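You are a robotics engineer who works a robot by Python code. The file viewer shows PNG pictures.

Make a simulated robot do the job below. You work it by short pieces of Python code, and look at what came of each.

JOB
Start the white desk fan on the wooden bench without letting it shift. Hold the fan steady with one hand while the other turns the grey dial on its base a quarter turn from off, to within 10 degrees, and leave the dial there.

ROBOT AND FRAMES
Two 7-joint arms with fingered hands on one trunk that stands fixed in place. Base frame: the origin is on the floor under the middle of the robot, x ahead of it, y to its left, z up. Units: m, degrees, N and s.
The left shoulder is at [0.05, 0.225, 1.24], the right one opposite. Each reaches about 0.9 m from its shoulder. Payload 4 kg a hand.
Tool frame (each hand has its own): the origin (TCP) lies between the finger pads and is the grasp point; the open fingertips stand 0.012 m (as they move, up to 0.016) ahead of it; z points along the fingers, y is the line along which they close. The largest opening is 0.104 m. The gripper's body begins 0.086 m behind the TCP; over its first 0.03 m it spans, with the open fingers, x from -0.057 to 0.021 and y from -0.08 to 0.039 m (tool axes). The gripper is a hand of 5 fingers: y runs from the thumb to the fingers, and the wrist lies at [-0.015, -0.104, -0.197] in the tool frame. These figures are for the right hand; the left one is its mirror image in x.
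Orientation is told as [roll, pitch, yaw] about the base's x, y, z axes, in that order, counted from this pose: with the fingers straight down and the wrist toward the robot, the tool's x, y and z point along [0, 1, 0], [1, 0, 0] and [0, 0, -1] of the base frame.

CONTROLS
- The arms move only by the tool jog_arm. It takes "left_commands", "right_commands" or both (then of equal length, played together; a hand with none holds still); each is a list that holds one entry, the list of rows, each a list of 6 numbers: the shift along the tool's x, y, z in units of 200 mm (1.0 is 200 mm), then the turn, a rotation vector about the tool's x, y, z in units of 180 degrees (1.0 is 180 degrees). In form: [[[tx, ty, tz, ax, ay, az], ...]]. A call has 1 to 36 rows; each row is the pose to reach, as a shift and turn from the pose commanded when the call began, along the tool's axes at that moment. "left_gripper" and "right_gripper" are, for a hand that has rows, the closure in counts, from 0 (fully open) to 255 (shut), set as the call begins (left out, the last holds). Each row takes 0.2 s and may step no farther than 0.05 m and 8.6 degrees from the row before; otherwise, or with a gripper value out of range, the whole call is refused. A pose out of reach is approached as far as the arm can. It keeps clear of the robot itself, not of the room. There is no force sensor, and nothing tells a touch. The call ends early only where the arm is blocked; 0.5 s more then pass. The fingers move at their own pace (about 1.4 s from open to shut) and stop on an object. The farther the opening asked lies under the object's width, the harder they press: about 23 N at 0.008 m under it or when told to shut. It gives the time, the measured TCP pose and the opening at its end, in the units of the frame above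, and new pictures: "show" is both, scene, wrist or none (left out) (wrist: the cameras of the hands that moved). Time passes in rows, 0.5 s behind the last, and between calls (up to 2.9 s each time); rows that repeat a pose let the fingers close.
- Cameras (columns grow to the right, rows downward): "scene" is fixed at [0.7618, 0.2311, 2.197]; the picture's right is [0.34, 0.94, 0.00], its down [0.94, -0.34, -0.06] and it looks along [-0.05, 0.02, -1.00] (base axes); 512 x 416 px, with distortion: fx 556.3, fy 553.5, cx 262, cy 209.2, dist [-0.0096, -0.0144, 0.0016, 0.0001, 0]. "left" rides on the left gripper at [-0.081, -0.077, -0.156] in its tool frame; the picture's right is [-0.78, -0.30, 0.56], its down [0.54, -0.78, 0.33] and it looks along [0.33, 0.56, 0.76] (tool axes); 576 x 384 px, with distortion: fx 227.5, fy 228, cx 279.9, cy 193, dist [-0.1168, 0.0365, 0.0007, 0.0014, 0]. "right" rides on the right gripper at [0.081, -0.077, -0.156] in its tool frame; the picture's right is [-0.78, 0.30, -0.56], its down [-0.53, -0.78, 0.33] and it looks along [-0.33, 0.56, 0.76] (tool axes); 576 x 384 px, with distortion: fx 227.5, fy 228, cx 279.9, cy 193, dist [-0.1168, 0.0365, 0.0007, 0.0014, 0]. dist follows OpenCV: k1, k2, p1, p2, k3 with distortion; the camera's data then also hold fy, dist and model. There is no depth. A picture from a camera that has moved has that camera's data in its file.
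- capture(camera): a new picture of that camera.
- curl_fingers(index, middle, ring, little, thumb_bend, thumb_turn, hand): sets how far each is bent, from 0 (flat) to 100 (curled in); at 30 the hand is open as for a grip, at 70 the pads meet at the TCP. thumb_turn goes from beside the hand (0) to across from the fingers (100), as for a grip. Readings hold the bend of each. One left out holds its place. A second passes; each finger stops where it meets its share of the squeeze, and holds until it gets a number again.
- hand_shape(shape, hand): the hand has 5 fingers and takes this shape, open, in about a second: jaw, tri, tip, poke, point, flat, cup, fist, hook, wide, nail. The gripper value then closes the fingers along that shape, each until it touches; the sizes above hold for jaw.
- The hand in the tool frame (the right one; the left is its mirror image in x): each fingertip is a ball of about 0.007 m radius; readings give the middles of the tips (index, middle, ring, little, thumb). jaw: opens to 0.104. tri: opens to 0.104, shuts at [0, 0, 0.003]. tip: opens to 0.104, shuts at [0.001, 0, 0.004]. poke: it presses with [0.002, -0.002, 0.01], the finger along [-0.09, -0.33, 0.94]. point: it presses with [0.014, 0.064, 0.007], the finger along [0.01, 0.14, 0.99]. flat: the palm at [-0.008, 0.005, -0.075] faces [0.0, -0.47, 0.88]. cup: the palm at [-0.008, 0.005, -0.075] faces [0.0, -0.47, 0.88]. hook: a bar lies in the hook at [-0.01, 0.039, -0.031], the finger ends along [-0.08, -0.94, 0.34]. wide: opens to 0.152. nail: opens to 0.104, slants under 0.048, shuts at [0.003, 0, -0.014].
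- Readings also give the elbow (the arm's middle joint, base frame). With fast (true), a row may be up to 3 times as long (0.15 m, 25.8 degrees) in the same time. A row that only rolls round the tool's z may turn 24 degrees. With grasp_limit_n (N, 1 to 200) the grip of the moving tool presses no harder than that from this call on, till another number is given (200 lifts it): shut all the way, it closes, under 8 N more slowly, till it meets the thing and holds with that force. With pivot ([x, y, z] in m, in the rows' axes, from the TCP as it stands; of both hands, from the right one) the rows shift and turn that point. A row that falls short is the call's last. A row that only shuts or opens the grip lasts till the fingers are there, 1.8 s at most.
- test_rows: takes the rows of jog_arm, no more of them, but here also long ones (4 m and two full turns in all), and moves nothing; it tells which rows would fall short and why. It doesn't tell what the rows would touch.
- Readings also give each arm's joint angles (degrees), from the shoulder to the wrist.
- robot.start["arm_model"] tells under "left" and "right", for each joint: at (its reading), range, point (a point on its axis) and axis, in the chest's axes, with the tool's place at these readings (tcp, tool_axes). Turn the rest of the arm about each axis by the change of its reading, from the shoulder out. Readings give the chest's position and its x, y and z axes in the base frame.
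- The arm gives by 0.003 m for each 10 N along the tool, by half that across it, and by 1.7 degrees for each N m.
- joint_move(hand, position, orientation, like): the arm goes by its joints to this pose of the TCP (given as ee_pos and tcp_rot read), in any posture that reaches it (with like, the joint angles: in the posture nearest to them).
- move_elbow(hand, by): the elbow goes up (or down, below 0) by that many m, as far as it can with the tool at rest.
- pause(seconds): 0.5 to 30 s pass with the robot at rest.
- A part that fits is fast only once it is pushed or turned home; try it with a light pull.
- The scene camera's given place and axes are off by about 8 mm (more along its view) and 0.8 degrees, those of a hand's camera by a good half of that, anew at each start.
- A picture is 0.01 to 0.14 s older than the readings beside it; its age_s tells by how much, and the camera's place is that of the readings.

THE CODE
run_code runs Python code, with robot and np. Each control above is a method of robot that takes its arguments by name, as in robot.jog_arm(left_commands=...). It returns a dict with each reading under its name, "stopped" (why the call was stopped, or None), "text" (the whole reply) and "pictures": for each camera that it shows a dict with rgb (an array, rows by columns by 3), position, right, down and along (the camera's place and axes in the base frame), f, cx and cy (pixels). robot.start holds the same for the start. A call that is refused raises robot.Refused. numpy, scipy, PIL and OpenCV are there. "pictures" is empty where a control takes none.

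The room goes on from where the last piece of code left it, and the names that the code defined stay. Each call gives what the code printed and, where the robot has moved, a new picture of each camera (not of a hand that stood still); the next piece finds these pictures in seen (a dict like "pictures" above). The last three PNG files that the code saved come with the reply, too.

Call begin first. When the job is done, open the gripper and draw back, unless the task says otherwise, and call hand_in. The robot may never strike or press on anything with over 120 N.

Request:
begin()

```text
The code runs in /workdir/runs/start0.
time_s: 0.0
left_ee_pos: [0.458, 0.4468, 1.1085]
left_tcp_rot: [-0.1, -0.1, 22.4]
left_opening: 0.1034
left_shape: jaw
left_bend: [30.0, 30.0, 30.0, 30.0, 30.0, 97.0]
left_fingertips: [[-0.0059, 0.0588, 0.0028], [0.0109, 0.0593, 0.0047], [0.028, 0.0589, -0.0001], [0.0434, 0.057, -0.0182], [-0.0002, -0.0594, 0.0016]]
left_joint angles: [15.4, 80.3, 2.7, 121.3, 61.8, -87.4, 50.2]
left_elbow: [0.0855, 0.5707, 1.1912]
right_ee_pos: [0.6394, -0.0, 1.1516]
right_tcp_rot: [0.0, 0.0, 22.3]
right_opening: 0.1034
right_shape: jaw
right_bend: [30.0, 30.0, 30.0, 30.0, 30.0, 97.0]
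right_fingertips: [[0.0059, 0.0581, 0.0031], [-0.0112, 0.0589, 0.0046], [-0.0286, 0.0586, -0.0002], [-0.0434, 0.0568, -0.0192], [-0.0002, -0.0587, 0.0017]]
right_joint angles: [84.7, 17.2, -63.3, 82.3, 58.3, -84.4, 35.8]
right_elbow: [0.3878, -0.3134, 1.2188]
chest position: [-0.0004, -0.001, 1.2407]
chest axes: [[1.0, 0.0, 0.0], [0.0, 1.0, 0.0], [0.0, 0.0, 1.0]]
at 0 s; pictures: scene, right, left
```

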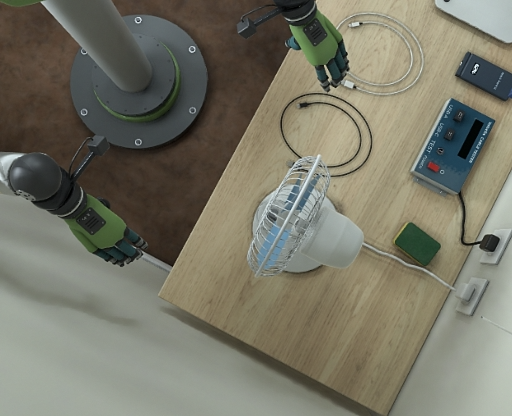

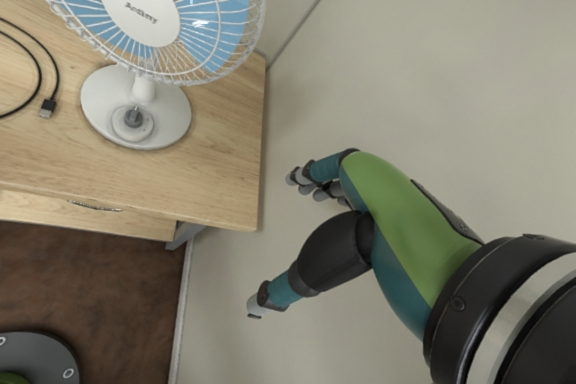

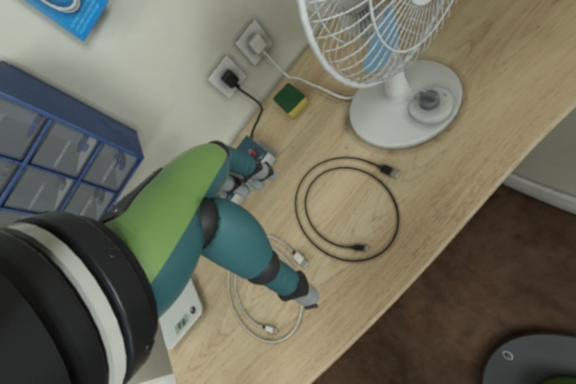

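```python
from PIL import Image
import cv2
S=robot.start
print(S.keys())
for k,p in S['pictures'].items():
    print(k,{a:b for a,b in p.items() if a!='rgb'})
print(S['arm_model'])
def crop(p,box,name,s=4):
    im=Image.fromarray(np.array(p['rgb'],dtype=np.uint8)).crop(box)
    im=im.resize((im.width*s,im.height*s),Image.BICUBIC); im.save(name)
P=S['pictures']
crop(P['scene'],(200,110,400,310),'a.png',5)
crop(P['right'],(40,20,220,170),'b.png',6)
crop(P['left'],(320,20,500,170),'c.png',6)
```

```text
dict_keys(['stopped', 'text', 'time_s', 'left_ee_pos', 'left_tcp_rot', 'left_opening', 'left_shape', 'left_bend', 'left_fingertips', 'left_joint angles', 'left_elbow', 'right_ee_pos', 'right_tcp_rot', 'right_opening', 'right_shape', 'right_bend', 'right_fingertips', 'right_joint angles', 'right_elbow', 'chest position', 'chest axes', 'pictures', 'arm_model'])
scene {'position': array([0.7618, 0.2311, 2.197 ]), 'right': array([0.3378, 0.9412, 0.    ]), 'down': array([ 0.9398, -0.3373, -0.055 ]), 'along': array([-0.0518,  0.0186, -0.9985]), 'f': 556.3, 'cx': 262.0, 'cy': 209.2, 'fy': 553.5, 'dist': array([-0.0096, -0.0144,  0.0016,  0.0001,  0.    ]), 'model': 'radial', 'age_s': 0.029}
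right {'position': array([0.5351, 0.0459, 1.3064]), 'right': array([ 0.5684, -0.6062,  0.5563]), 'down': array([-0.5157, -0.7893, -0.3332]), 'along': array([ 0.641 , -0.0974, -0.7613]), 'f': 227.5, 'cx': 279.9, 'cy': 193.0, 'fy': 228.0, 'dist': array([-0.1168,  0.0365,  0.0007,  0.0014,  0.    ]), 'model': 'radial', 'age_s': 0.03}
left {'position': array([0.4179, 0.3415, 1.2625]), 'right': array([ 0.0205, -0.8303, -0.557 ]), 'down': array([-0.9214,  0.2006, -0.3329]), 'along': array([ 0.3882,  0.5201, -0.7608]), 'f': 227.5, 'cx': 279.9, 'cy': 193.0, 'fy': 228.0, 'dist': array([-0.1168,  0.0365,  0.0007,  0.0014,  0.    ]), 'model': 'radial', 'age_s': 0.055}
{'left': {'at': [15.4, 80.34, 2.69, 121.32, 61.83, -87.43, 50.23], 'range': [[-66.0, 170.0], [-23.0, 147.0], [-147.0, 147.0], [2.0, 144.0], [-164.0, 164.0], [-115.0, 115.0], [-172.0, 172.0]], 'point': [[0.05, 0.155, 0.0], [0.05, 0.225, 0.0], [0.0547, 0.3285, -0.017], [0.0846, 0.5702, -0.0504], [0.1786, 0.5337, -0.0131], [0.3557, 0.4203, 0.0652], [0.3863, 0.4329, 0.0213]], 'axis': [[0.0, -1.0, 0.0], [0.9641, 0.0, 0.2656], [-0.0446, -0.9858, 0.1617], [0.3068, -0.1675, -0.9369], [-0.7891, 0.5057, -0.3488], [-0.3243, -0.8251, -0.4626], [-0.5566, -0.229, 0.7986]], 'slides': [False, False, False, False, False, False, False], 'tcp': [0.4579, 0.4461, -0.1321], 'tool_axes': [[-0.3805, 0.9248, 0.0], [0.9248, 0.3805, 0.0], [0.0, 0.0001, -1.0]]}, 'right': {'at': [84.72, 17.2, -63.34, 82.33, 58.29, -84.36, 35.85], 'range': [[-66.0, 170.0], [-23.0, 147.0], [-147.0, 147.0], [2.0, 144.0], [-164.0, 164.0], [-115.0, 115.0], [-172.0, 172.0]], 'point': [[0.05, -0.155, 0.0], [0.05, -0.225, 0.0], [0.1499, -0.2561, -0.0092], [0.389, -0.3115, -0.0223], [0.4523, -0.2344, 0.0178], [0.5485, -0.0534, 0.1091], [0.5791, -0.0408, 0.0652]], 'axis':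 [[0.0, -1.0, 0.0], [-0.092, 0.0, -0.9958], [0.9512, -0.2958, -0.0879], [-0.05, -0.4287, 0.9021], [0.4287, 0.8066, 0.407], [0.7412, -0.5716, 0.3521], [0.5563, 0.2292, -0.7988]], 'slides': [False, False, False, False, False, False, False], 'tcp': [0.6393, 0.0002, -0.0881], 'tool_axes': [[-0.3806, 0.9247, 0.0003], [0.9247, 0.3806, -0.0002], [-0.0003, 0.0002, -1.0]]}}
at 0 s; pictures: a.png, b.png, c.png
```

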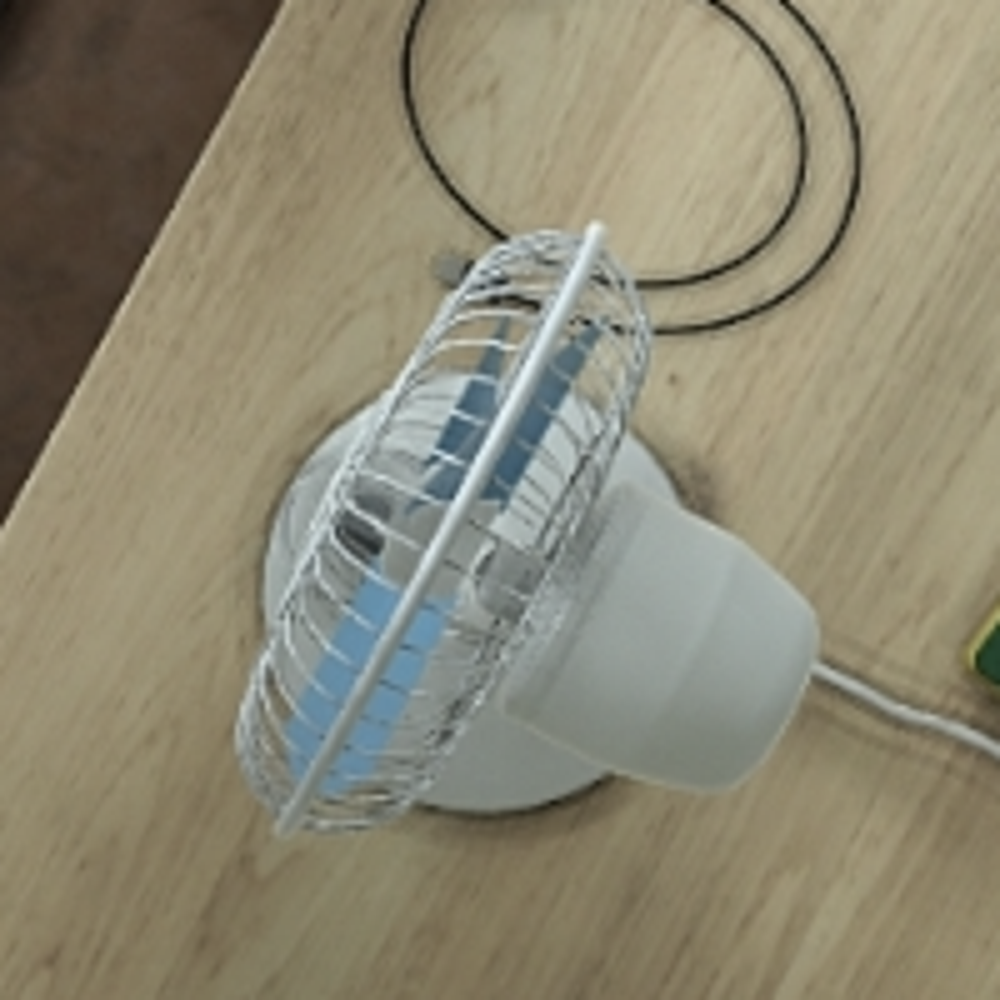

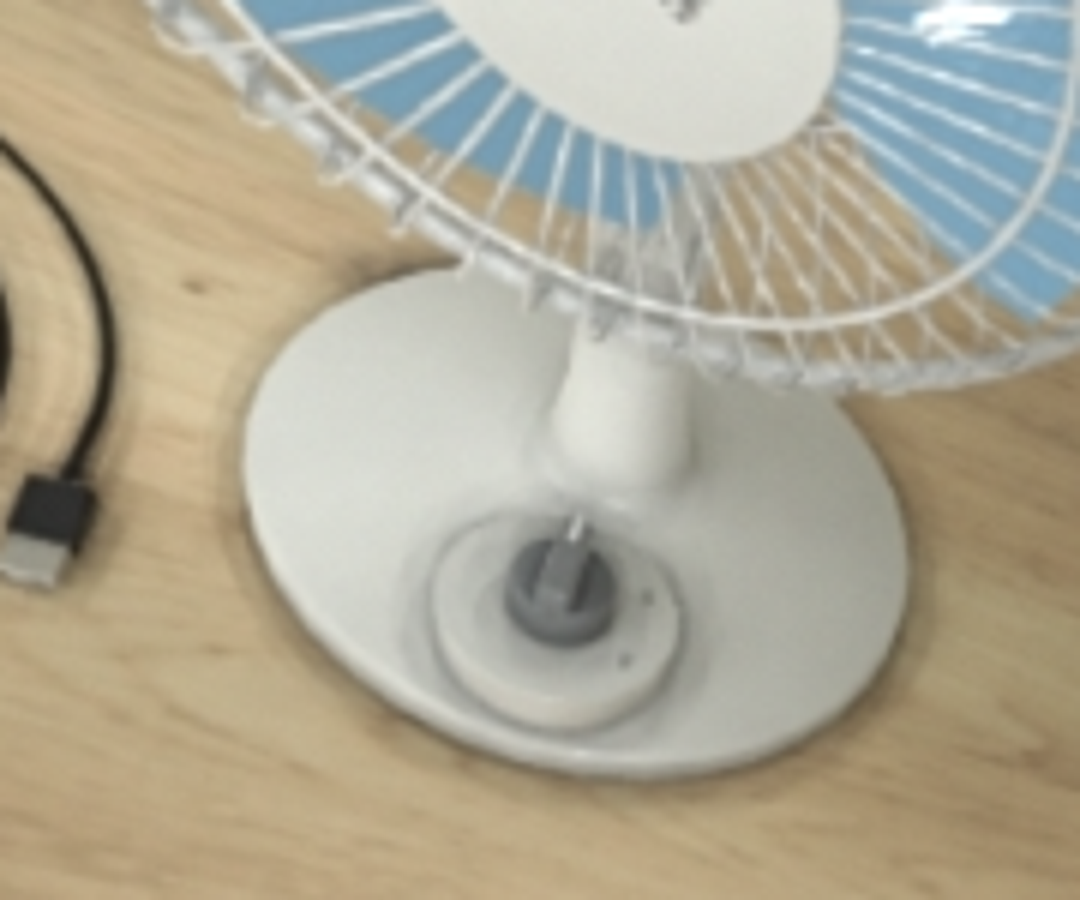

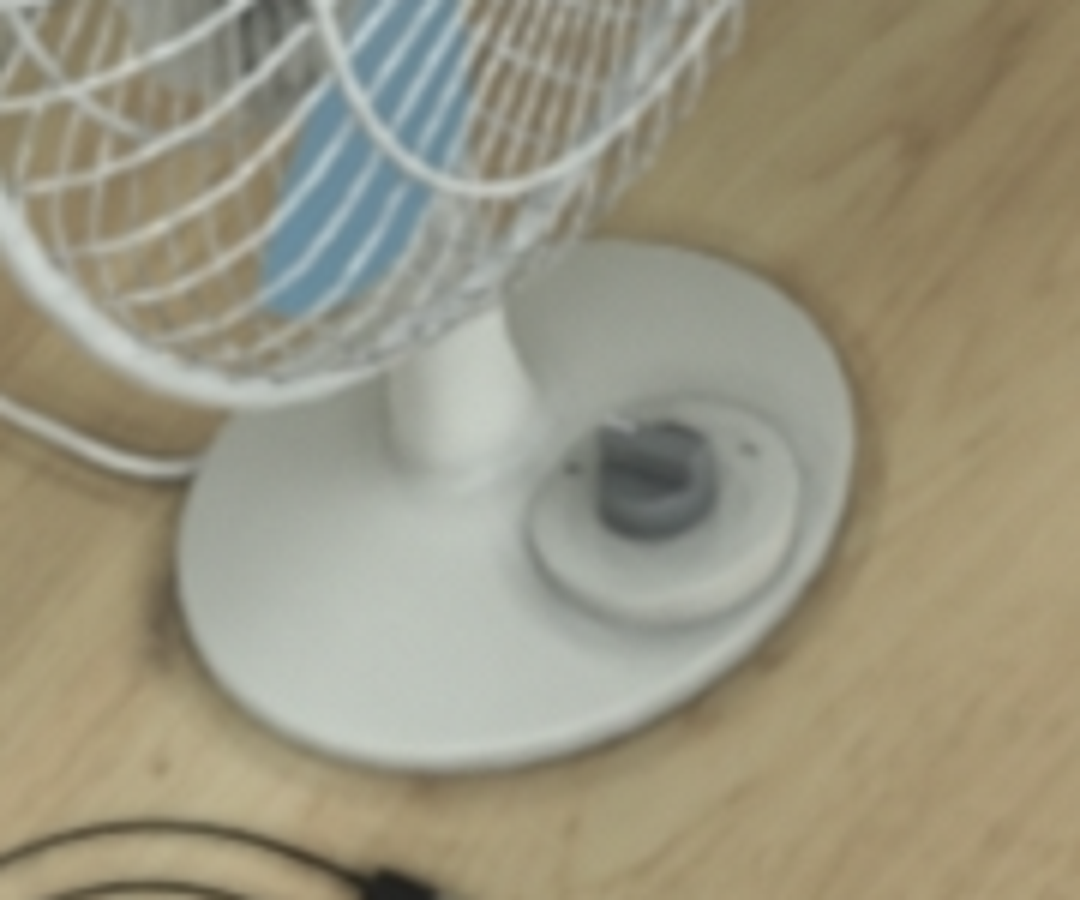

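```python
from scipy.spatial.transform import Rotation as Rot
from scipy.optimize import least_squares
np.set_printoptions(precision=4,suppress=True)
def Kof(p): return np.array([[p['f'],0,p['cx']],[0,p['fy'],p['cy']],[0,0,1.]])
def ray(p,u,v):
    x=cv2.undistortPointsIter(np.array([[[u,v]]],float),Kof(p),np.array(p['dist'],float),None,None,(3,100,1e-9))[0,0]
    d=np.array(p['right'])*x[0]+np.array(p['down'])*x[1]+np.array(p['along'])
    return np.array(p['position']),d/np.linalg.norm(d)
def proj(p,X):
    X=np.atleast_2d(X)-np.array(p['position'])
    C=np.stack([X@p['right'],X@p['down'],X@p['along']],1)
    return cv2.projectPoints(C,np.zeros(3),np.zeros(3),Kof(p),np.array(p['dist'],float))[0][:,0]
def tri(obs):
    A=np.zeros((3,3));b=np.zeros(3);R=[]
    for p,u,v in obs:
        o,d=ray(p,u,v);M=np.eye(3)-np.outer(d,d);A+=M;b+=M@o;R.append((o,M))
    X=np.linalg.solve(A,b)
    return X,[round(float(np.linalg.norm(M@(X-o))),4) for o,M in R]
def onz(p,u,v,z):
    o,d=ray(p,u,v);return o+d*(z-o[2])/d[2]
P0=P
r=lambda x,y:(P0['right'],40+x/6-.5,20+y/6-.5)
l=lambda x,y:(P0['left'],320+x/6-.5,20+y/6-.5)
s=lambda x,y:(P0['scene'],200+x/5-.5,110+y/5-.5)
print('pointer',tri([r(577,525),l(622,425)]))
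print('dot',tri([r(627,660),l(750,449)]),tri([r(646,596),l(750,449)]))
print('usb',tri([r(32,568),s(447,267),(P0['left'],396,174)]))
print('plate c',tri([r(556,610),l(665,503)]))
print('knot',tri([r(195,286),l(160,767),s(673,380)]))
print('corner',tri([(P0['right'],257,231),(P0['scene'],158,296)]))
for k in ['scene','right','left']:
    crop(P0[k],(0,0,P0[k]['rgb'].shape[1],P0[k]['rgb'].shape[0]),k+'.png',2)
```

```text
pointer (array([0.7184, 0.2936, 0.9136]), [0.0016, 0.0016])
dot (array([0.7178, 0.2617, 0.8854]), [0.0023, 0.0023]) (array([0.7202, 0.2666, 0.8978]), [0.008, 0.008])
usb (array([0.6051, 0.3622, 0.8584]), [0.004, 0.0073, 0.0058])
plate c (array([0.7088, 0.2859, 0.8856]), [0.0023, 0.0023])
knot (array([0.6926, 0.4468, 0.8556]), [0.0045, 0.0057, 0.0079])
corner (array([ 0.8055, -0.0496,  0.8325]), [0.0041, 0.0041])
at 0 s; pictures: scene.png, right.png, left.png
```

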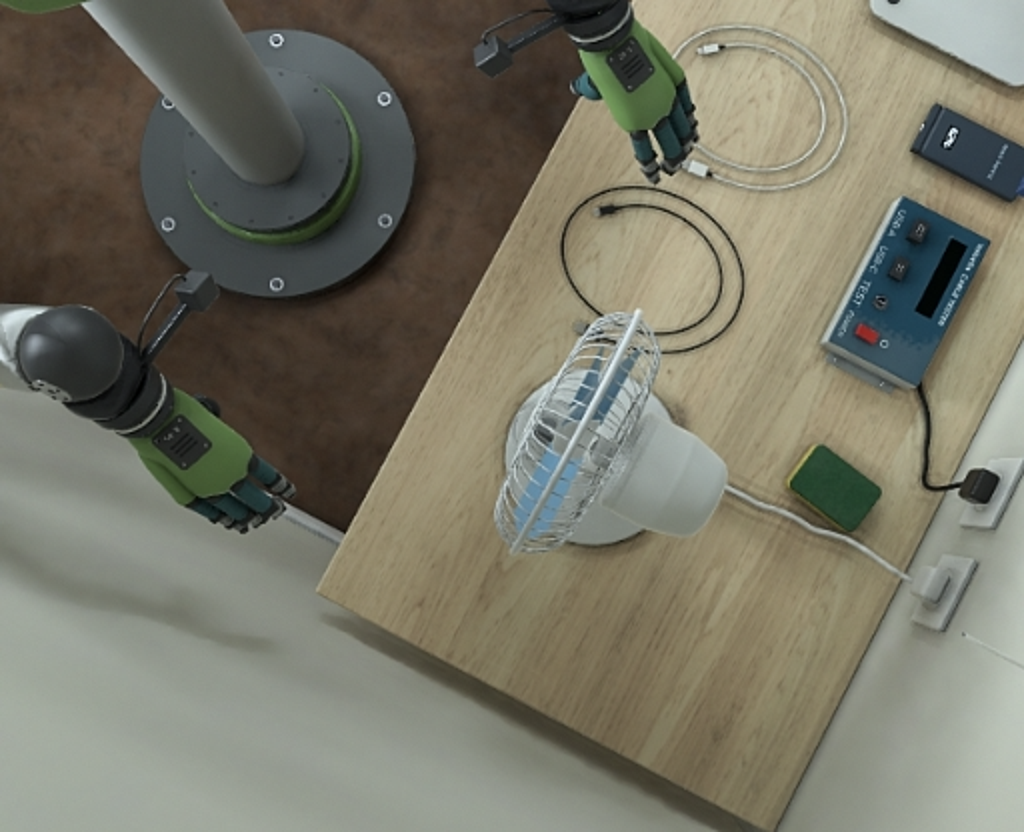

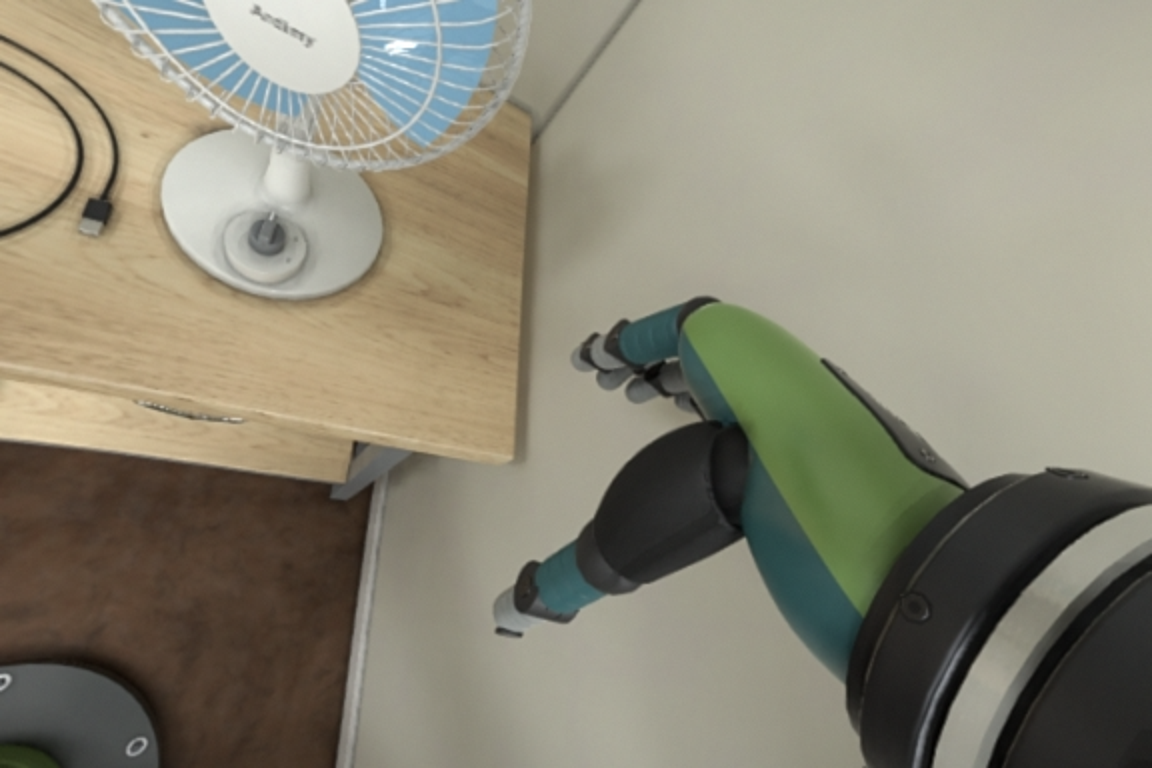

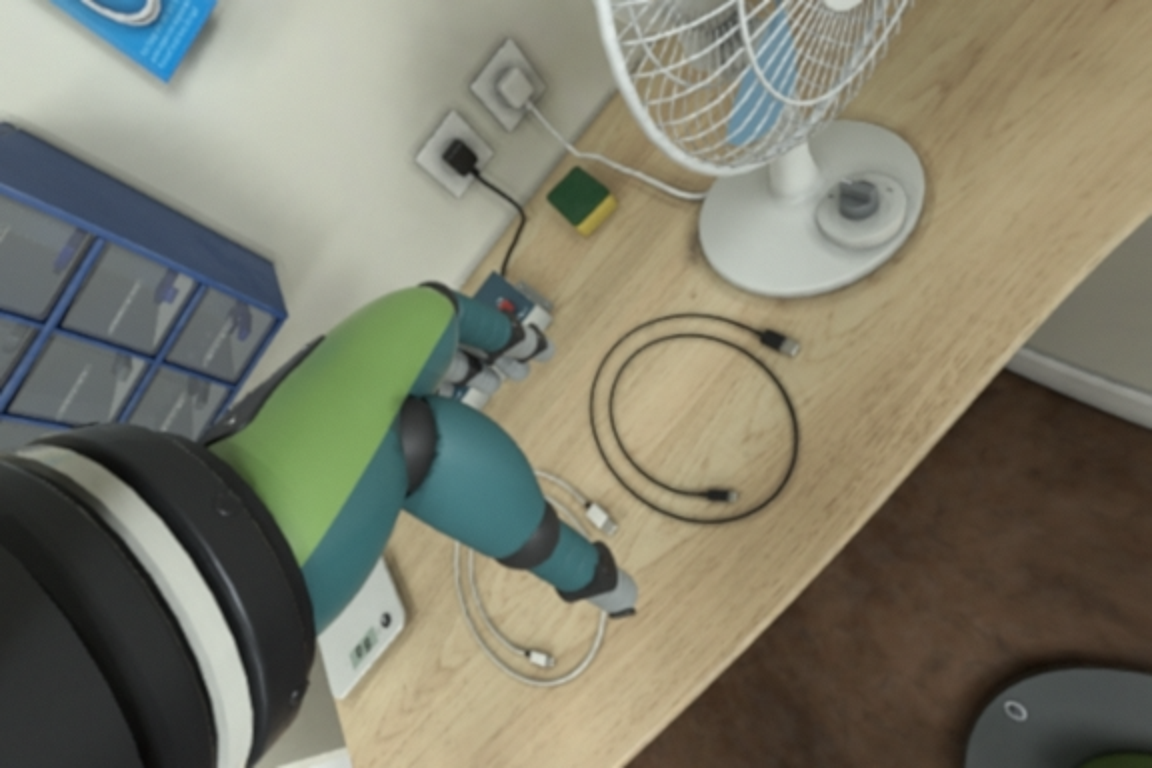

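```python
zb=0.852
sc=P0['scene']
for n,(u,v) in dict(corner=(317,593),edge1=(575,105),edge2=(620,30),corner_back=(778,830),backedge=(1020,350),sponge=(835,488),cord=(730,488),loopc=(652,270),tester1=(822,345),tester2=(915,392)).items():
    print(n,onz(sc,u/2-.25,v/2-.25,zb))
print('R edge',[onz(P0['right'],u/2,v/2,zb) for u,v in [(0,360),(512,457),(531,115)]])
print('L edge',[onz(P0['left'],u/2,v/2,zb) for u,v in [(1150,213),(630,762)]])
# base outline
for nm,f,pts in [('r',r,[(245,450),(270,360),(350,288),(450,268),(840,400),(905,540),(880,660),(780,745),(630,775),(450,735),(320,630),(265,540)]),
   ('l',l,[(178,560),(200,460),(230,670),(330,745),(460,768),(620,735),(770,630),(853,450),(820,330),(720,255),(610,238)]),
   ('s',s,[(265,570),(290,480),(340,425),(420,803),(490,812),(570,795),(680,500),(640,435)])]:
    for z in (0.857,0.865):
        X=np.array([onz(*f(*q),z) for q in pts])
        res=least_squares(lambda c:np.hypot(X[:,0]-c[0],X[:,1]-c[1])-c[2],[.7,.3,.1])
        print(nm,z,res.x,np.abs(res.fun).max())
print('cage ends',[onz(*s(596,225),z) for z in (1.05,1.1,1.15)],[onz(*s(284,832),z) for z in (1.05,1.1,1.15)])
```

```text
corner [ 0.8058 -0.0493  0.852 ]
edge1 [0.3464 0.4463 0.852 ]
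edge2 [0.2756 0.5312 0.852 ]
corner_back [1.256  0.3736 0.852 ]
backedge [0.816  0.8529 0.852 ]
sponge [0.8975 0.5807 0.852 ]
cord [0.8547 0.4612 0.852 ]
loopc [0.5723 0.4645 0.852 ]
tester1 [0.7289 0.6274 0.852 ]
tester2 [0.821  0.7135 0.852 ]
R edge [array([0.5047, 0.2823, 0.852 ]), array([ 0.7958, -0.0358,  0.852 ]), array([1.2438, 0.3778, 0.852 ])]
L edge [array([0.6509, 0.1284, 0.852 ]), array([0.2662, 0.5423, 0.852 ])]
r 0.857 [0.7585 0.3318 0.1073] 0.003047860620887702
r 0.865 [0.7545 0.3267 0.1053] 0.002993603644902615
l 0.857 [0.764  0.3308 0.1056] 0.004707973064785709
l 0.865 [0.7572 0.3311 0.1035] 0.004615090325302176
s 0.857 [0.7622 0.3181 0.1063] 0.0012885321681743028
s 0.865 [0.7622 0.3176 0.1057] 0.0012808394351559726
cage ends [array([0.6344, 0.402 , 1.05  ]), array([0.6399, 0.3945, 1.1   ]), array([0.6455, 0.3871, 1.15  ])] [array([0.8279, 0.195 , 1.05  ]), array([0.825 , 0.1965, 1.1   ]), array([0.8222, 0.1981, 1.15  ])]
at 0 s; pictures: none, as the robot has not moved
```

```python
R0=np.array([[0,1,0],[1,0,0],[0,0,-1.]]).T
def Rof(rpy): return Rot.from_euler('xyz',rpy,degrees=True).as_matrix()@R0
def rpyof(R): return Rot.from_matrix(R@R0.T).as_euler('xyz',degrees=True)
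last=S
cmd={h:(np.array(S[h+'_ee_pos']),Rof(S[h+'_tcp_rot'])) for h in('left','right')}
def meas(h,r=None):
    r=r or last
    return np.array(r[h+'_ee_pos']),Rof(r[h+'_tcp_rot'])
def interp(a,b,dp=0.03,da=6):
    rv=Rot.from_matrix(a[1].T@b[1]).as_rotvec()
    n=int(max(1,np.ceil(np.linalg.norm(b[0]-a[0])/dp),np.ceil(np.degrees(np.linalg.norm(rv))/da)))
    return [(a[0]+(b[0]-a[0])*i/n,a[1]@Rot.from_rotvec(rv*i/n).as_matrix()) for i in range(1,n+1)]
def rows(a,poses):
    return [list(map(float,np.r_[a[1].T@(p-a[0])/0.2,Rot.from_matrix(a[1].T@R).as_rotvec()/np.pi])) for p,R in poses]
def path(h,ways,dp=0.03,da=6):
    a=cmd[h];out=[]
    for w in ways:
        out+=interp(a,w,dp,da);a=w
    return out
def rep(h):
    p,R=meas(h)
    print(h,'pos',p,'rot',last[h+'_tcp_rot'],'err mm',(p-cmd[h][0])*1000,'deg %.2f'%np.degrees(Rot.from_matrix(cmd[h][1].T@R).magnitude()),'open',last[h+'_opening'],'q',last[h+'_joint angles'],'elb',last[h+'_elbow'],'stop',last['stopped'])
def play(h,poses,grip=None,**kw):
    global last
    for i in range(0,len(poses),36):
        ch=poses[i:i+36]
        a={h+'_commands':[rows(cmd[h],ch)]}
        if grip is not None:a[h+'_gripper']=grip
        last=robot.jog_arm(**a,**kw)
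        cmd[h]=ch[-1]
        if last['stopped']:
            print(last['text']);cmd[h]=meas(h);break
    rep(h);return last
def go(h,ways,dp=0.03,da=6,grip=None,**kw): return play(h,path(h,ways,dp,da),grip,**kw)
def test(h,ways):
    r=robot.test_rows(**{h+'_commands':[rows(cmd[h],ways)]});return r['text']
# fan frame: F forward into bench (to the back of the fan), L to the left
ang=np.radians(42.5);Fw=np.array([np.cos(ang),np.sin(ang),0]);Lf=np.array([-np.sin(ang),np.cos(ang),0]);Up=np.array([0,0,1.])
D=np.array([0.709,0.286,0.9])
def fan(f,l_,z): return np.array([D[0],D[1],0])+f*Fw+l_*Lf+z*Up
def tofan(X): X=np.asarray(X)-np.array([D[0],D[1],0]);return np.stack([X@Fw,X@Lf,X@Up],-1)
print(tofan(cmd['right'][0]),tofan(cmd['left'][0]))
def Rtool(az,tilt,side):
    # fingers point along azimuth az (deg from Fw, ccw), tilt from vertical; closing axis horizontal
    a=ang+np.radians(az);t=np.radians(tilt)
    d=np.array([np.cos(a),np.sin(a),0]);z=d*np.sin(t)-Up*np.cos(t)
    y=np.cross(Up,d)*(-1 if side=='right' else 1)
    return np.stack([np.cross(y,z),y,z],1)
for h in ('right','left'):
  for tilt in (45,60):
    R=Rtool(0,tilt,h);print(h,tilt,rpyof(R),'wrist',tofan(D+R@np.array([-0.015*(1 if h=='right' else -1),-.104,-.197])),'cam',tofan(D+R@np.array([0.081*(1 if h=='right' else -1),-.077,-.156])))
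```

```text
[-0.2445 -0.1638  1.1516] [-0.0764  0.2881  1.1085]
right 45 [ 45.    0.  -47.5] wrist [-0.1499  0.104   1.0287] cam [-0.053   0.077   1.0676]
right 60 [ 60.    0.  -47.5] wrist [-0.1781  0.104   0.9855] cam [-0.0946  0.077   1.0481]
left 45 [-45.    0.  132.5] wrist [-0.1499 -0.104   1.0287] cam [-0.053  -0.077   1.0676]
left 60 [-60.    0.  132.5] wrist [-0.1781 -0.104   0.9855] cam [-0.0946 -0.077   1.0481]
at 0 s; pictures: none, as the robot has not moved
```

```python
def circ(c,n,r,N=720):
    n=n/np.linalg.norm(n);a=np.cross(n,[0.1,0.2,1.]) if abs(n[2])<0.9 else np.cross(n,[1.,0,0]);a/=np.linalg.norm(a);b=np.cross(n,a)
    t=np.linspace(0,2*np.pi,N)[:,None];return c+r*(np.cos(t)*a+np.sin(t)*b)
def dcurve(uv,q):
    a=uv[:-1];b=uv[1:];d=b-a;t=np.clip(((q-a)*d).sum(1)/((d*d).sum(1)+1e-12),0,1)
    return np.linalg.norm(a+d*t[:,None]-q,axis=1).min()
obs=[r(*q) for q in [(175,25),(260,95),(345,170),(440,235),(540,290),(660,335),(790,372),(900,380),(1000,368)]]+[(P0['right'],u/2,v/2) for u,v in [(490,110),(517,58),(526,5)]]
obs+=[l(*q) for q in [(0,220),(70,305),(160,370),(260,395),(360,370)]]+[(P0['left'],u/2,v/2) for u,v in [(603,3),(614,52)]]
obs+=[s(*q) for q in [(596,230),(545,345),(490,460),(435,560),(375,665),(320,765),(286,828)]]
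def nrm(az,el): return np.array([np.cos(az)*np.cos(el),np.sin(az)*np.cos(el),np.sin(el)])
def f(x):
    C=circ(x[:3],nrm(x[3],x[4]),x[5]);U={}
    out=[]
    for p,u,v in obs:
        if id(p) not in U:U[id(p)]=proj(p,C)
        out.append(dcurve(U[id(p)],np.array([u,v])))
    return out
res=least_squares(f,[.732,.296,1.1,ang,0,.135]);print(res.x,np.degrees(res.x[3:5]),tofan(res.x[:3]),np.round(res.fun,1))
RL=Rof([0,-45,-47.5])
print(test('left',[(fan(0.03,0.23,1.0),RL)]))
print(test('right',[(fan(-0.16,-0.03,1.02),Rtool(0,55,'right'))]))
print(test('right',[(fan(-0.16,-0.03,1.02),Rof([0,-30,42.5]))]))
```

```text
[ 0.7272  0.3     1.1179  0.752  -0.0081  0.1311] [43.0866 -0.462 ] [ 0.0228 -0.002   1.1179] [1.4 0.2 0.7 0.3 0.1 1.  0.2 0.1 0.3 0.9 0.9 1.1 1.  0.1 0.4 0.5 1.5 0.5
 0.2 0.4 0.2 0.7 0.1 0.7 0.6 4.3]
every row is in reach
left fingertips at the last pose, as now bent (base frame): [[0.6, 0.439, 1.038], [0.614, 0.45, 1.038], [0.625, 0.463, 1.042], [0.625, 0.484, 1.053], [0.548, 0.505, 0.956]]
every row is in reach
right fingertips at the last pose, as now bent (base frame): [[0.655, 0.117, 1.023], [0.649, 0.111, 1.009], [0.639, 0.102, 0.997], [0.62, 0.087, 0.996], [0.572, 0.201, 1.019]]
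every row is in reach
right fingertips at the last pose, as now bent (base frame): [[0.645, 0.195, 1.047], [0.658, 0.184, 1.046], [0.668, 0.17, 1.05], [0.669, 0.151, 1.065], [0.574, 0.122, 0.989]]
at 0 s; pictures: scene
```

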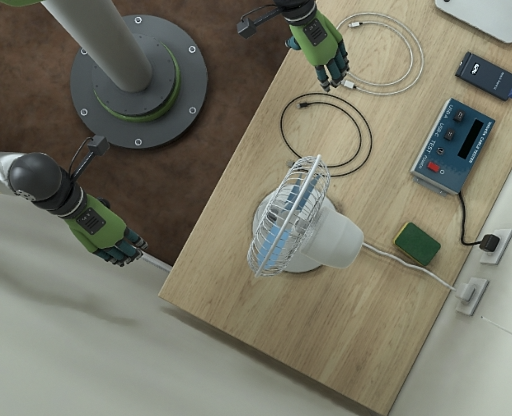

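```python
print('wall foot',[tofan(onz(P0['right'],u/2,v/2,0)) for u,v in [(372,490),(336,765)]],tofan(onz(P0['left'],1100/2,405/2,0)),tofan(onz(P0['scene'],310/2,516/2,0)))
print('elbow',tofan(S['right_elbow']))
RL=Rof([0,-45,-47.5])
go('left',[(fan(0.02,0.25,1.0),RL)],dp=0.02,da=5)
```

```text
wall foot [array([-0.0609, -0.3111,  0.    ]), array([-0.6998, -0.3169,  0.    ])] [-0.2586 -0.317   0.    ] [-0.3373 -0.3362  0.    ]
elbow [-0.6418 -0.2249  1.2188]
left pos [0.5548 0.4816 1.0002] rot [-0.1, -45.3, -47.4] err mm [-0.048  -2.2311  0.2   ] deg 0.31 open 0.1034 q [18.6, 44.1, 19.8, 66.7, 111.5, -80.2, -76.1] elb [0.1459, 0.4739, 1.0116] stop None
at 4 s; pictures: scene, left
```

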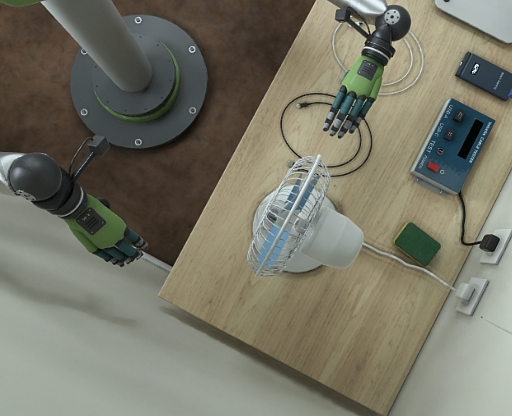

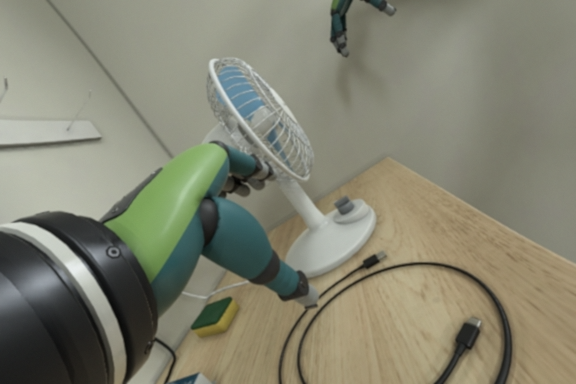

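```python
P1=dict(seen)
def virt(p,target,span,name=None,N=900,up=Up):
    o=np.array(p['position']);d=target-o;dist=np.linalg.norm(d);d/=dist
    rr=np.cross(d,up);rr/=np.linalg.norm(rr);dn=np.cross(d,rr)
    fv=N*dist/span
    uu,vv=np.meshgrid(np.arange(N),np.arange(N))
    X=o+d+((uu-N/2)/fv)[...,None]*rr+((vv-N/2)/fv)[...,None]*dn
    m=proj(p,X.reshape(-1,3)).reshape(N,N,2).astype(np.float32)
    im=cv2.remap(np.array(p['rgb'],np.uint8),m[...,0],m[...,1],cv2.INTER_CUBIC)
    if name:Image.fromarray(im).save(name)
    return dict(rgb=im,position=o,right=rr,down=dn,along=d,f=fv,fy=fv,cx=N/2,cy=N/2,dist=np.zeros(5))
V1=virt(P1['left'],fan(0.04,0,0.96),0.32,'a.png')
go('right',[(fan(-0.2,-0.08,1.08),Rtool(0,45,'right'))],dp=0.02,da=5)
print(tofan(last['right_elbow']))
```

```text
right pos [0.6155 0.0918 1.0827] rot [45.1, 0.0, -47.6] err mm [-0.0917 -0.0998  2.7   ] deg 0.14 open 0.1036 q [63.0, 4.1, -64.9, 96.5, 7.0, -99.2, 126.9] elb [0.3665, -0.2314, 1.0876] stop None
[-0.6021 -0.1501  1.0876]
at 8 s; pictures: scene, right, a.png
```

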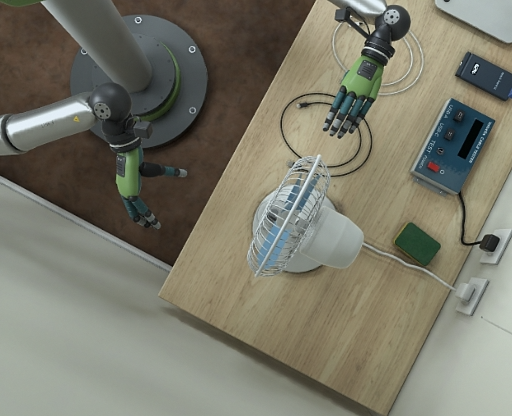

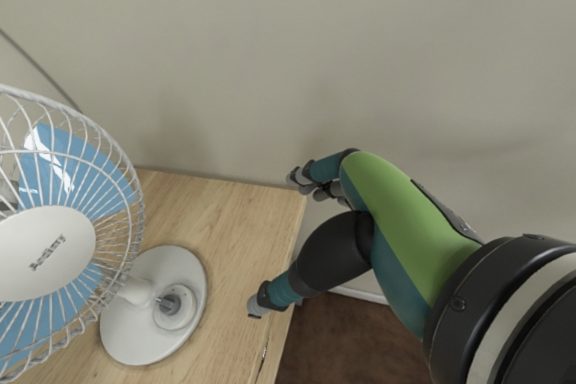

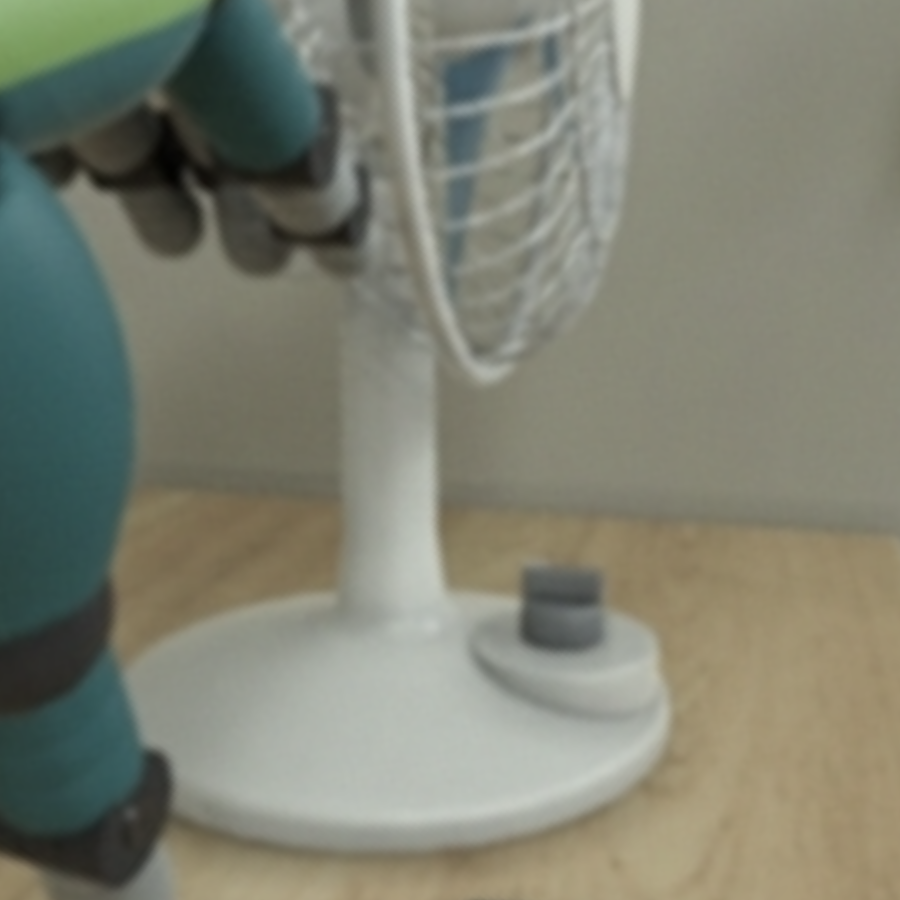

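```python
P2=dict(seen)
go('right',[(fan(-0.11,-0.03,0.975),Rtool(10,55,'right'))],dp=0.02,da=5,show='wrist')
print(tofan(last['right_elbow']))
P3=last['pictures']
def top(p,c,span,name=None,N=800):
    uu,vv=np.meshgrid(np.arange(N),np.arange(N))
    X=c-((uu-N/2)*span/N)[...,None]*Lf-((vv-N/2)*span/N)[...,None]*Fw
    m=proj(p,X.reshape(-1,3)).reshape(N,N,2).astype(np.float32)
    im=cv2.remap(np.array(p['rgb'],np.uint8),m[...,0],m[...,1],cv2.INTER_CUBIC)
    if name:Image.fromarray(im).save(name)
    return im
V3=virt(P3['right'],fan(0.0,0,0.895),0.12,'a.png')
ims=[top(p,fan(0,0,0.887),0.1,N=500) for p in (P0['right'],P0['left'],P2['right'],P3['right'])]
Image.fromarray(np.vstack([np.hstack(ims[:2]),np.hstack(ims[2:])])).save('b.png')
```

```text
right pos [0.648  0.1879 0.9764] rot [54.7, 0.1, -37.3] err mm [-0.1672 -1.6668  1.4   ] deg 0.37 open 0.1036 q [58.2, -2.0, -76.4, 76.3, -2.4, -68.7, 139.1] elb [0.35, -0.1931, 1.0613] stop None
[-0.5884 -0.1107  1.0613]
at 10 s; pictures: scene, right, a.png, b.png
```

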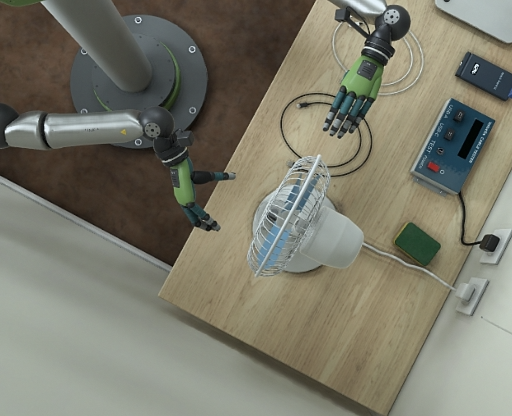

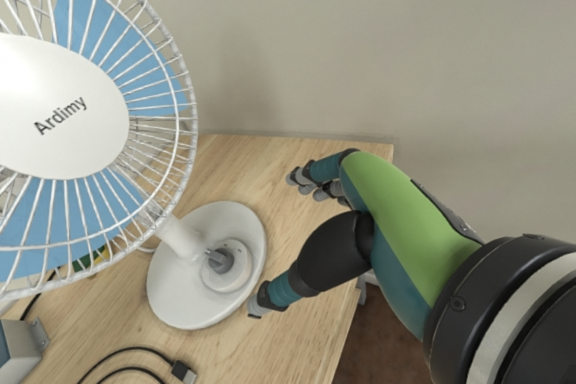

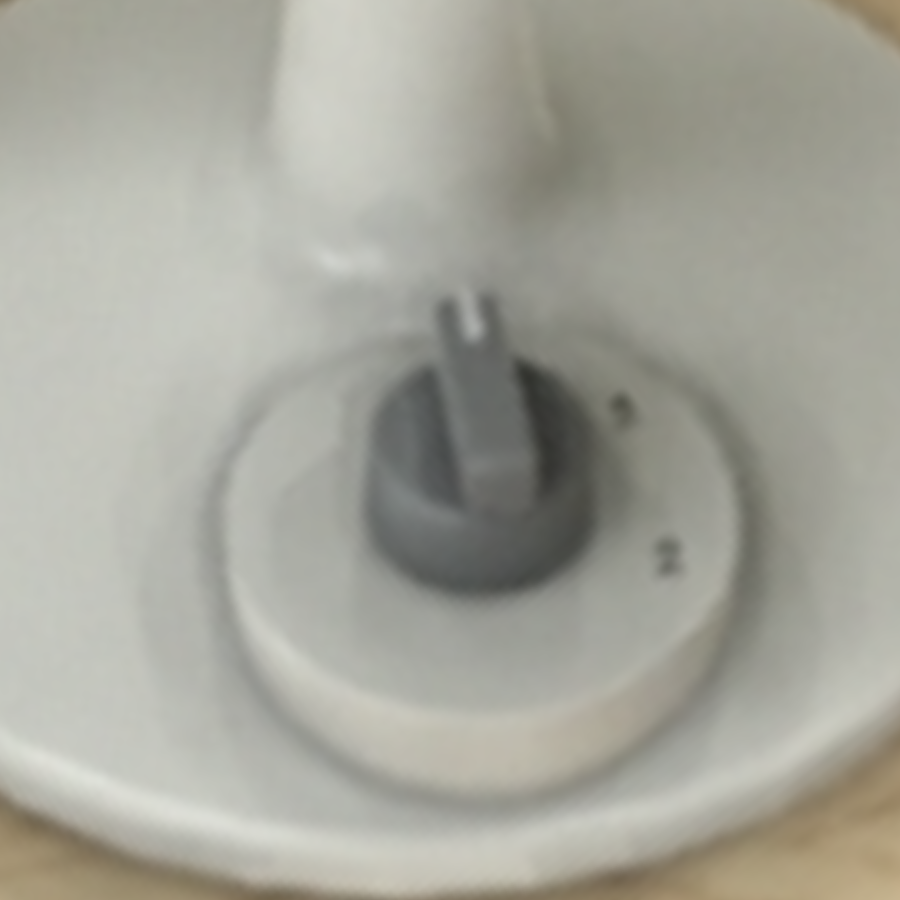

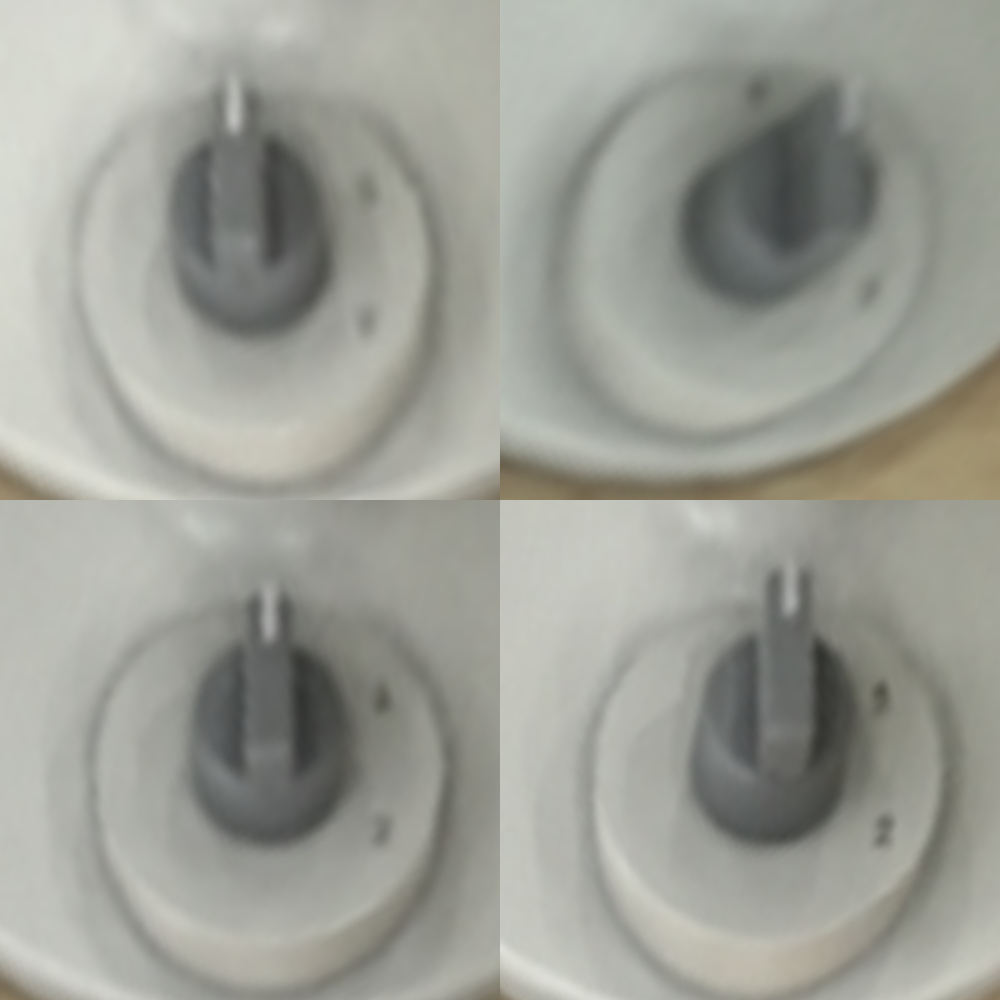

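```python
def fk(h,q):
    m=S['arm_model'][h];T=np.eye(4);pts=[]
    for i in range(7):
        p=np.array(m['point'][i]);a=np.array(m['axis'][i]);a=a/np.linalg.norm(a)
        pts.append((T@np.r_[p,1])[:3])
        Rm=Rot.from_rotvec(a*np.radians(q[i]-m['at'][i])).as_matrix()
        A=np.eye(4);A[:3,:3]=Rm;A[:3,3]=p-Rm@p;T=T@A
    c=np.array(S['chest position'])
    return (T@np.r_[m['tcp'],1])[:3]+c,T[:3,:3]@np.array(m['tool_axes']).T,np.array(pts)+c
for h in('left','right'):
    p,R,pts=fk(h,last[h+'_joint angles']);print(h,p-meas(h)[0],np.degrees(Rot.from_matrix(R.T@meas(h)[1]).magnitude()))
for q4 in (2,7,12,20,30):
    _,_,pts=fk('right',[60,0,0,q4,0,0,0]);print(q4,np.linalg.norm(pts[5]-pts[1]))
last=robot.hand_shape(shape='tip',hand='right');print(last['right_bend'],last['right_fingertips'])
for g in (100,160,200,255):
    last=robot.jog_arm(right_commands=[[[0]*6]*3],right_gripper=g);print(g,last['right_opening'],last['right_bend'],last['right_fingertips'])
```

```text
left [ 0.0003 -0.0008 -0.    ] 0.19563747592448372
right [-0.0004 -0.0004  0.0002] 0.12762301652722788
2 0.6806331157177113
7 0.6812123556714922
12 0.6804959801868671
20 0.6766592367660345
30 0.6672352551550284
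[31.0, 90.0, 93.0, 92.0, 33.0, 97.0] [[0.0005, 0.0571, 0.0022], [-0.0088, -0.0043, -0.0422], [-0.0252, -0.0067, -0.052], [-0.0365, -0.009, -0.055], [-0.0002, -0.0587, 0.0017]]
100 0.0641 [45.0, 93.0, 95.0, 96.0, 46.0, 100.0] [[0.0005, 0.0392, 0.0039], [-0.0086, -0.0034, -0.0467], [-0.0253, -0.0066, -0.0553], [-0.0372, -0.0081, -0.0621], [0.0005, -0.0403, 0.0029]]
160 0.0389 [54.0, 93.0, 95.0, 96.0, 54.0, 100.0] [[0.0004, 0.0266, 0.0037], [-0.0086, -0.0034, -0.0467], [-0.0253, -0.0066, -0.0553], [-0.036, -0.0078, -0.0608], [-0.0003, -0.0272, 0.0017]]
200 0.0216 [62.0, 93.0, 95.0, 96.0, 62.0, 100.0] [[-0.0005, 0.0162, 0.0038], [-0.0086, -0.0034, -0.0467], [-0.0253, -0.0066, -0.0553], [-0.0367, -0.0083, -0.0618], [0.0001, -0.0172, 0.0031]]
255 0.0002 [71.0, 97.0, 99.0, 100.0, 70.0, 100.0] [[0.0027, 0.003, 0.0036], [-0.0089, -0.0048, -0.053], [-0.0238, -0.0071, -0.0616], [-0.0356, -0.0089, -0.0668], [-0.0033, -0.0041, 0.0019]]
at 18 s; pictures: scene, right
```

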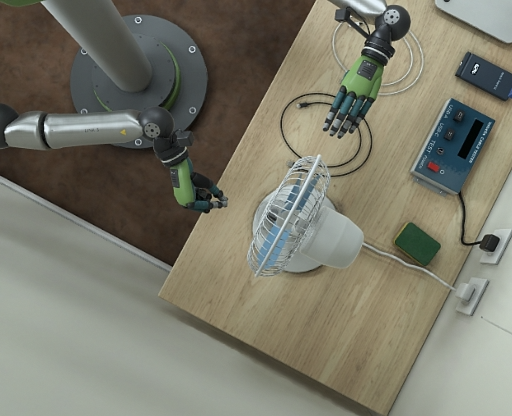

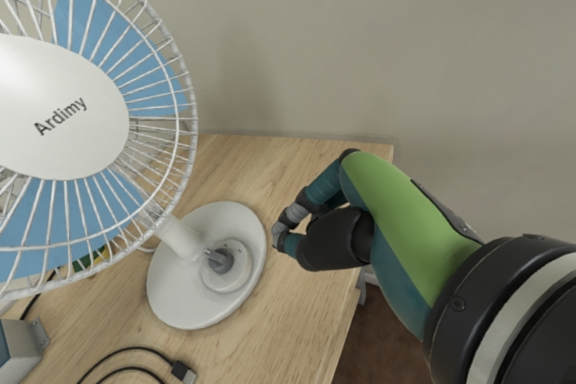

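```python
RV=[P0['right'],P2['right'],P3['right']]; LV=[P0['left'],P1['left']]
RVpose=[meas('right',S)]
go('right',[(fan(-0.13,-0.03,0.99),Rtool(10,55,'right'))],grip=0)
last=robot.hand_shape(shape='point',hand='right');print(last['right_bend'],last['right_fingertips'])
RP=Rof([0,-20,42.5])
go('right',[(fan(-0.16,-0.03,0.97),RP)],dp=0.02,da=5,show='wrist');RV.append(last['pictures']['right'])
print(last['right_bend'],last['right_fingertips'],tofan(last['right_elbow']))
```

```text
right pos [0.6325 0.1757 0.99  ] rot [54.7, 0.2, -37.4] err mm [-0.9217 -0.355   0.    ] deg 0.37 open 0.0922 q [57.8, 0.8, -75.5, 82.8, -1.8, -72.4, 138.0] elb [0.3487, -0.2094, 1.0576] stop None
[27.0, 96.0, 98.0, 96.0, 100.0, 56.0] [[0.0138, 0.0659, -0.001], [-0.0108, -0.0082, -0.0524], [-0.0245, -0.0099, -0.0613], [-0.0375, -0.0108, -0.0614], [0.0196, 0.0326, -0.028]]
right pos [0.611  0.155  0.9719] rot [-0.1, -20.1, 42.7] err mm [-0.3033 -0.7872  1.9   ] deg 0.22 open 0.0958 q [88.5, 9.6, -108.0, 84.2, 33.5, -32.3, 71.0] elb [0.3955, -0.2646, 1.2233] stop None
[29.0, 100.0, 100.0, 100.0, 98.0, 87.0] [[0.0144, 0.0632, 0.0], [-0.0094, -0.0074, -0.0582], [-0.0257, -0.0088, -0.0625], [-0.0371, -0.0099, -0.0662], [0.017, 0.0311, -0.0273]] [-0.6031 -0.1941  1.2233]
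at 24 s; pictures: scene, right
```

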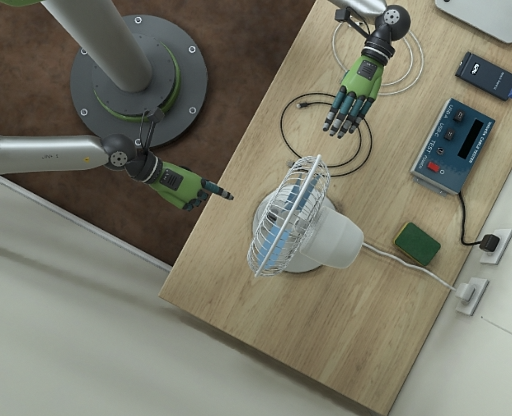

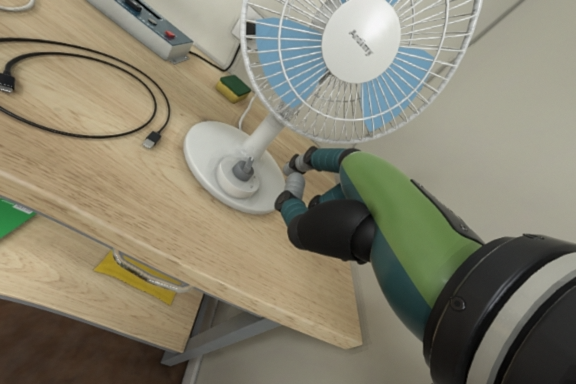

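```python
ims=[]
for tb,tt in [(60,100),(50,50),(30,0),(70,0)]:
    last=robot.curl_fingers(index=27,middle=100,ring=100,little=100,thumb_bend=tb,thumb_turn=tt,hand='right')
    print(tb,tt,last['right_bend'],last['right_fingertips'])
    c=robot.capture(camera='right');p=c['pictures']['right']
    ims.append(np.array(p['rgb'],np.uint8))
Image.fromarray(np.vstack([np.hstack(ims[:2]),np.hstack(ims[2:])])).save('a.png')
```

```text
60 100 [28.0, 100.0, 100.0, 100.0, 42.0, 99.0] [[0.0057, 0.0634, 0.0017], [-0.0094, -0.0074, -0.0582], [-0.0257, -0.0088, -0.0625], [-0.0371, -0.0099, -0.0662], [0.0009, -0.0147, 0.0005]]
50 50 [28.0, 100.0, 100.0, 100.0, 46.0, 85.0] [[0.0055, 0.0621, 0.0009], [-0.0094, -0.0074, -0.0582], [-0.0257, -0.0088, -0.0625], [-0.0371, -0.0099, -0.0662], [0.0275, -0.0364, 0.0011]]
30 0 [28.0, 100.0, 100.0, 100.0, 22.0, 58.0] [[0.0055, 0.0621, 0.0009], [-0.0094, -0.0074, -0.0582], [-0.0257, -0.0088, -0.0625], [-0.0371, -0.0099, -0.0662], [0.0638, -0.0583, -0.0155]]
70 0 [28.0, 100.0, 100.0, 100.0, 77.0, 45.0] [[0.0055, 0.0621, 0.0009], [-0.0094, -0.0074, -0.0582], [-0.0257, -0.0088, -0.0625], [-0.0366, -0.0089, -0.0674], [0.0694, -0.0037, -0.019]]
at 29 s; pictures: scene, right, a.png
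```

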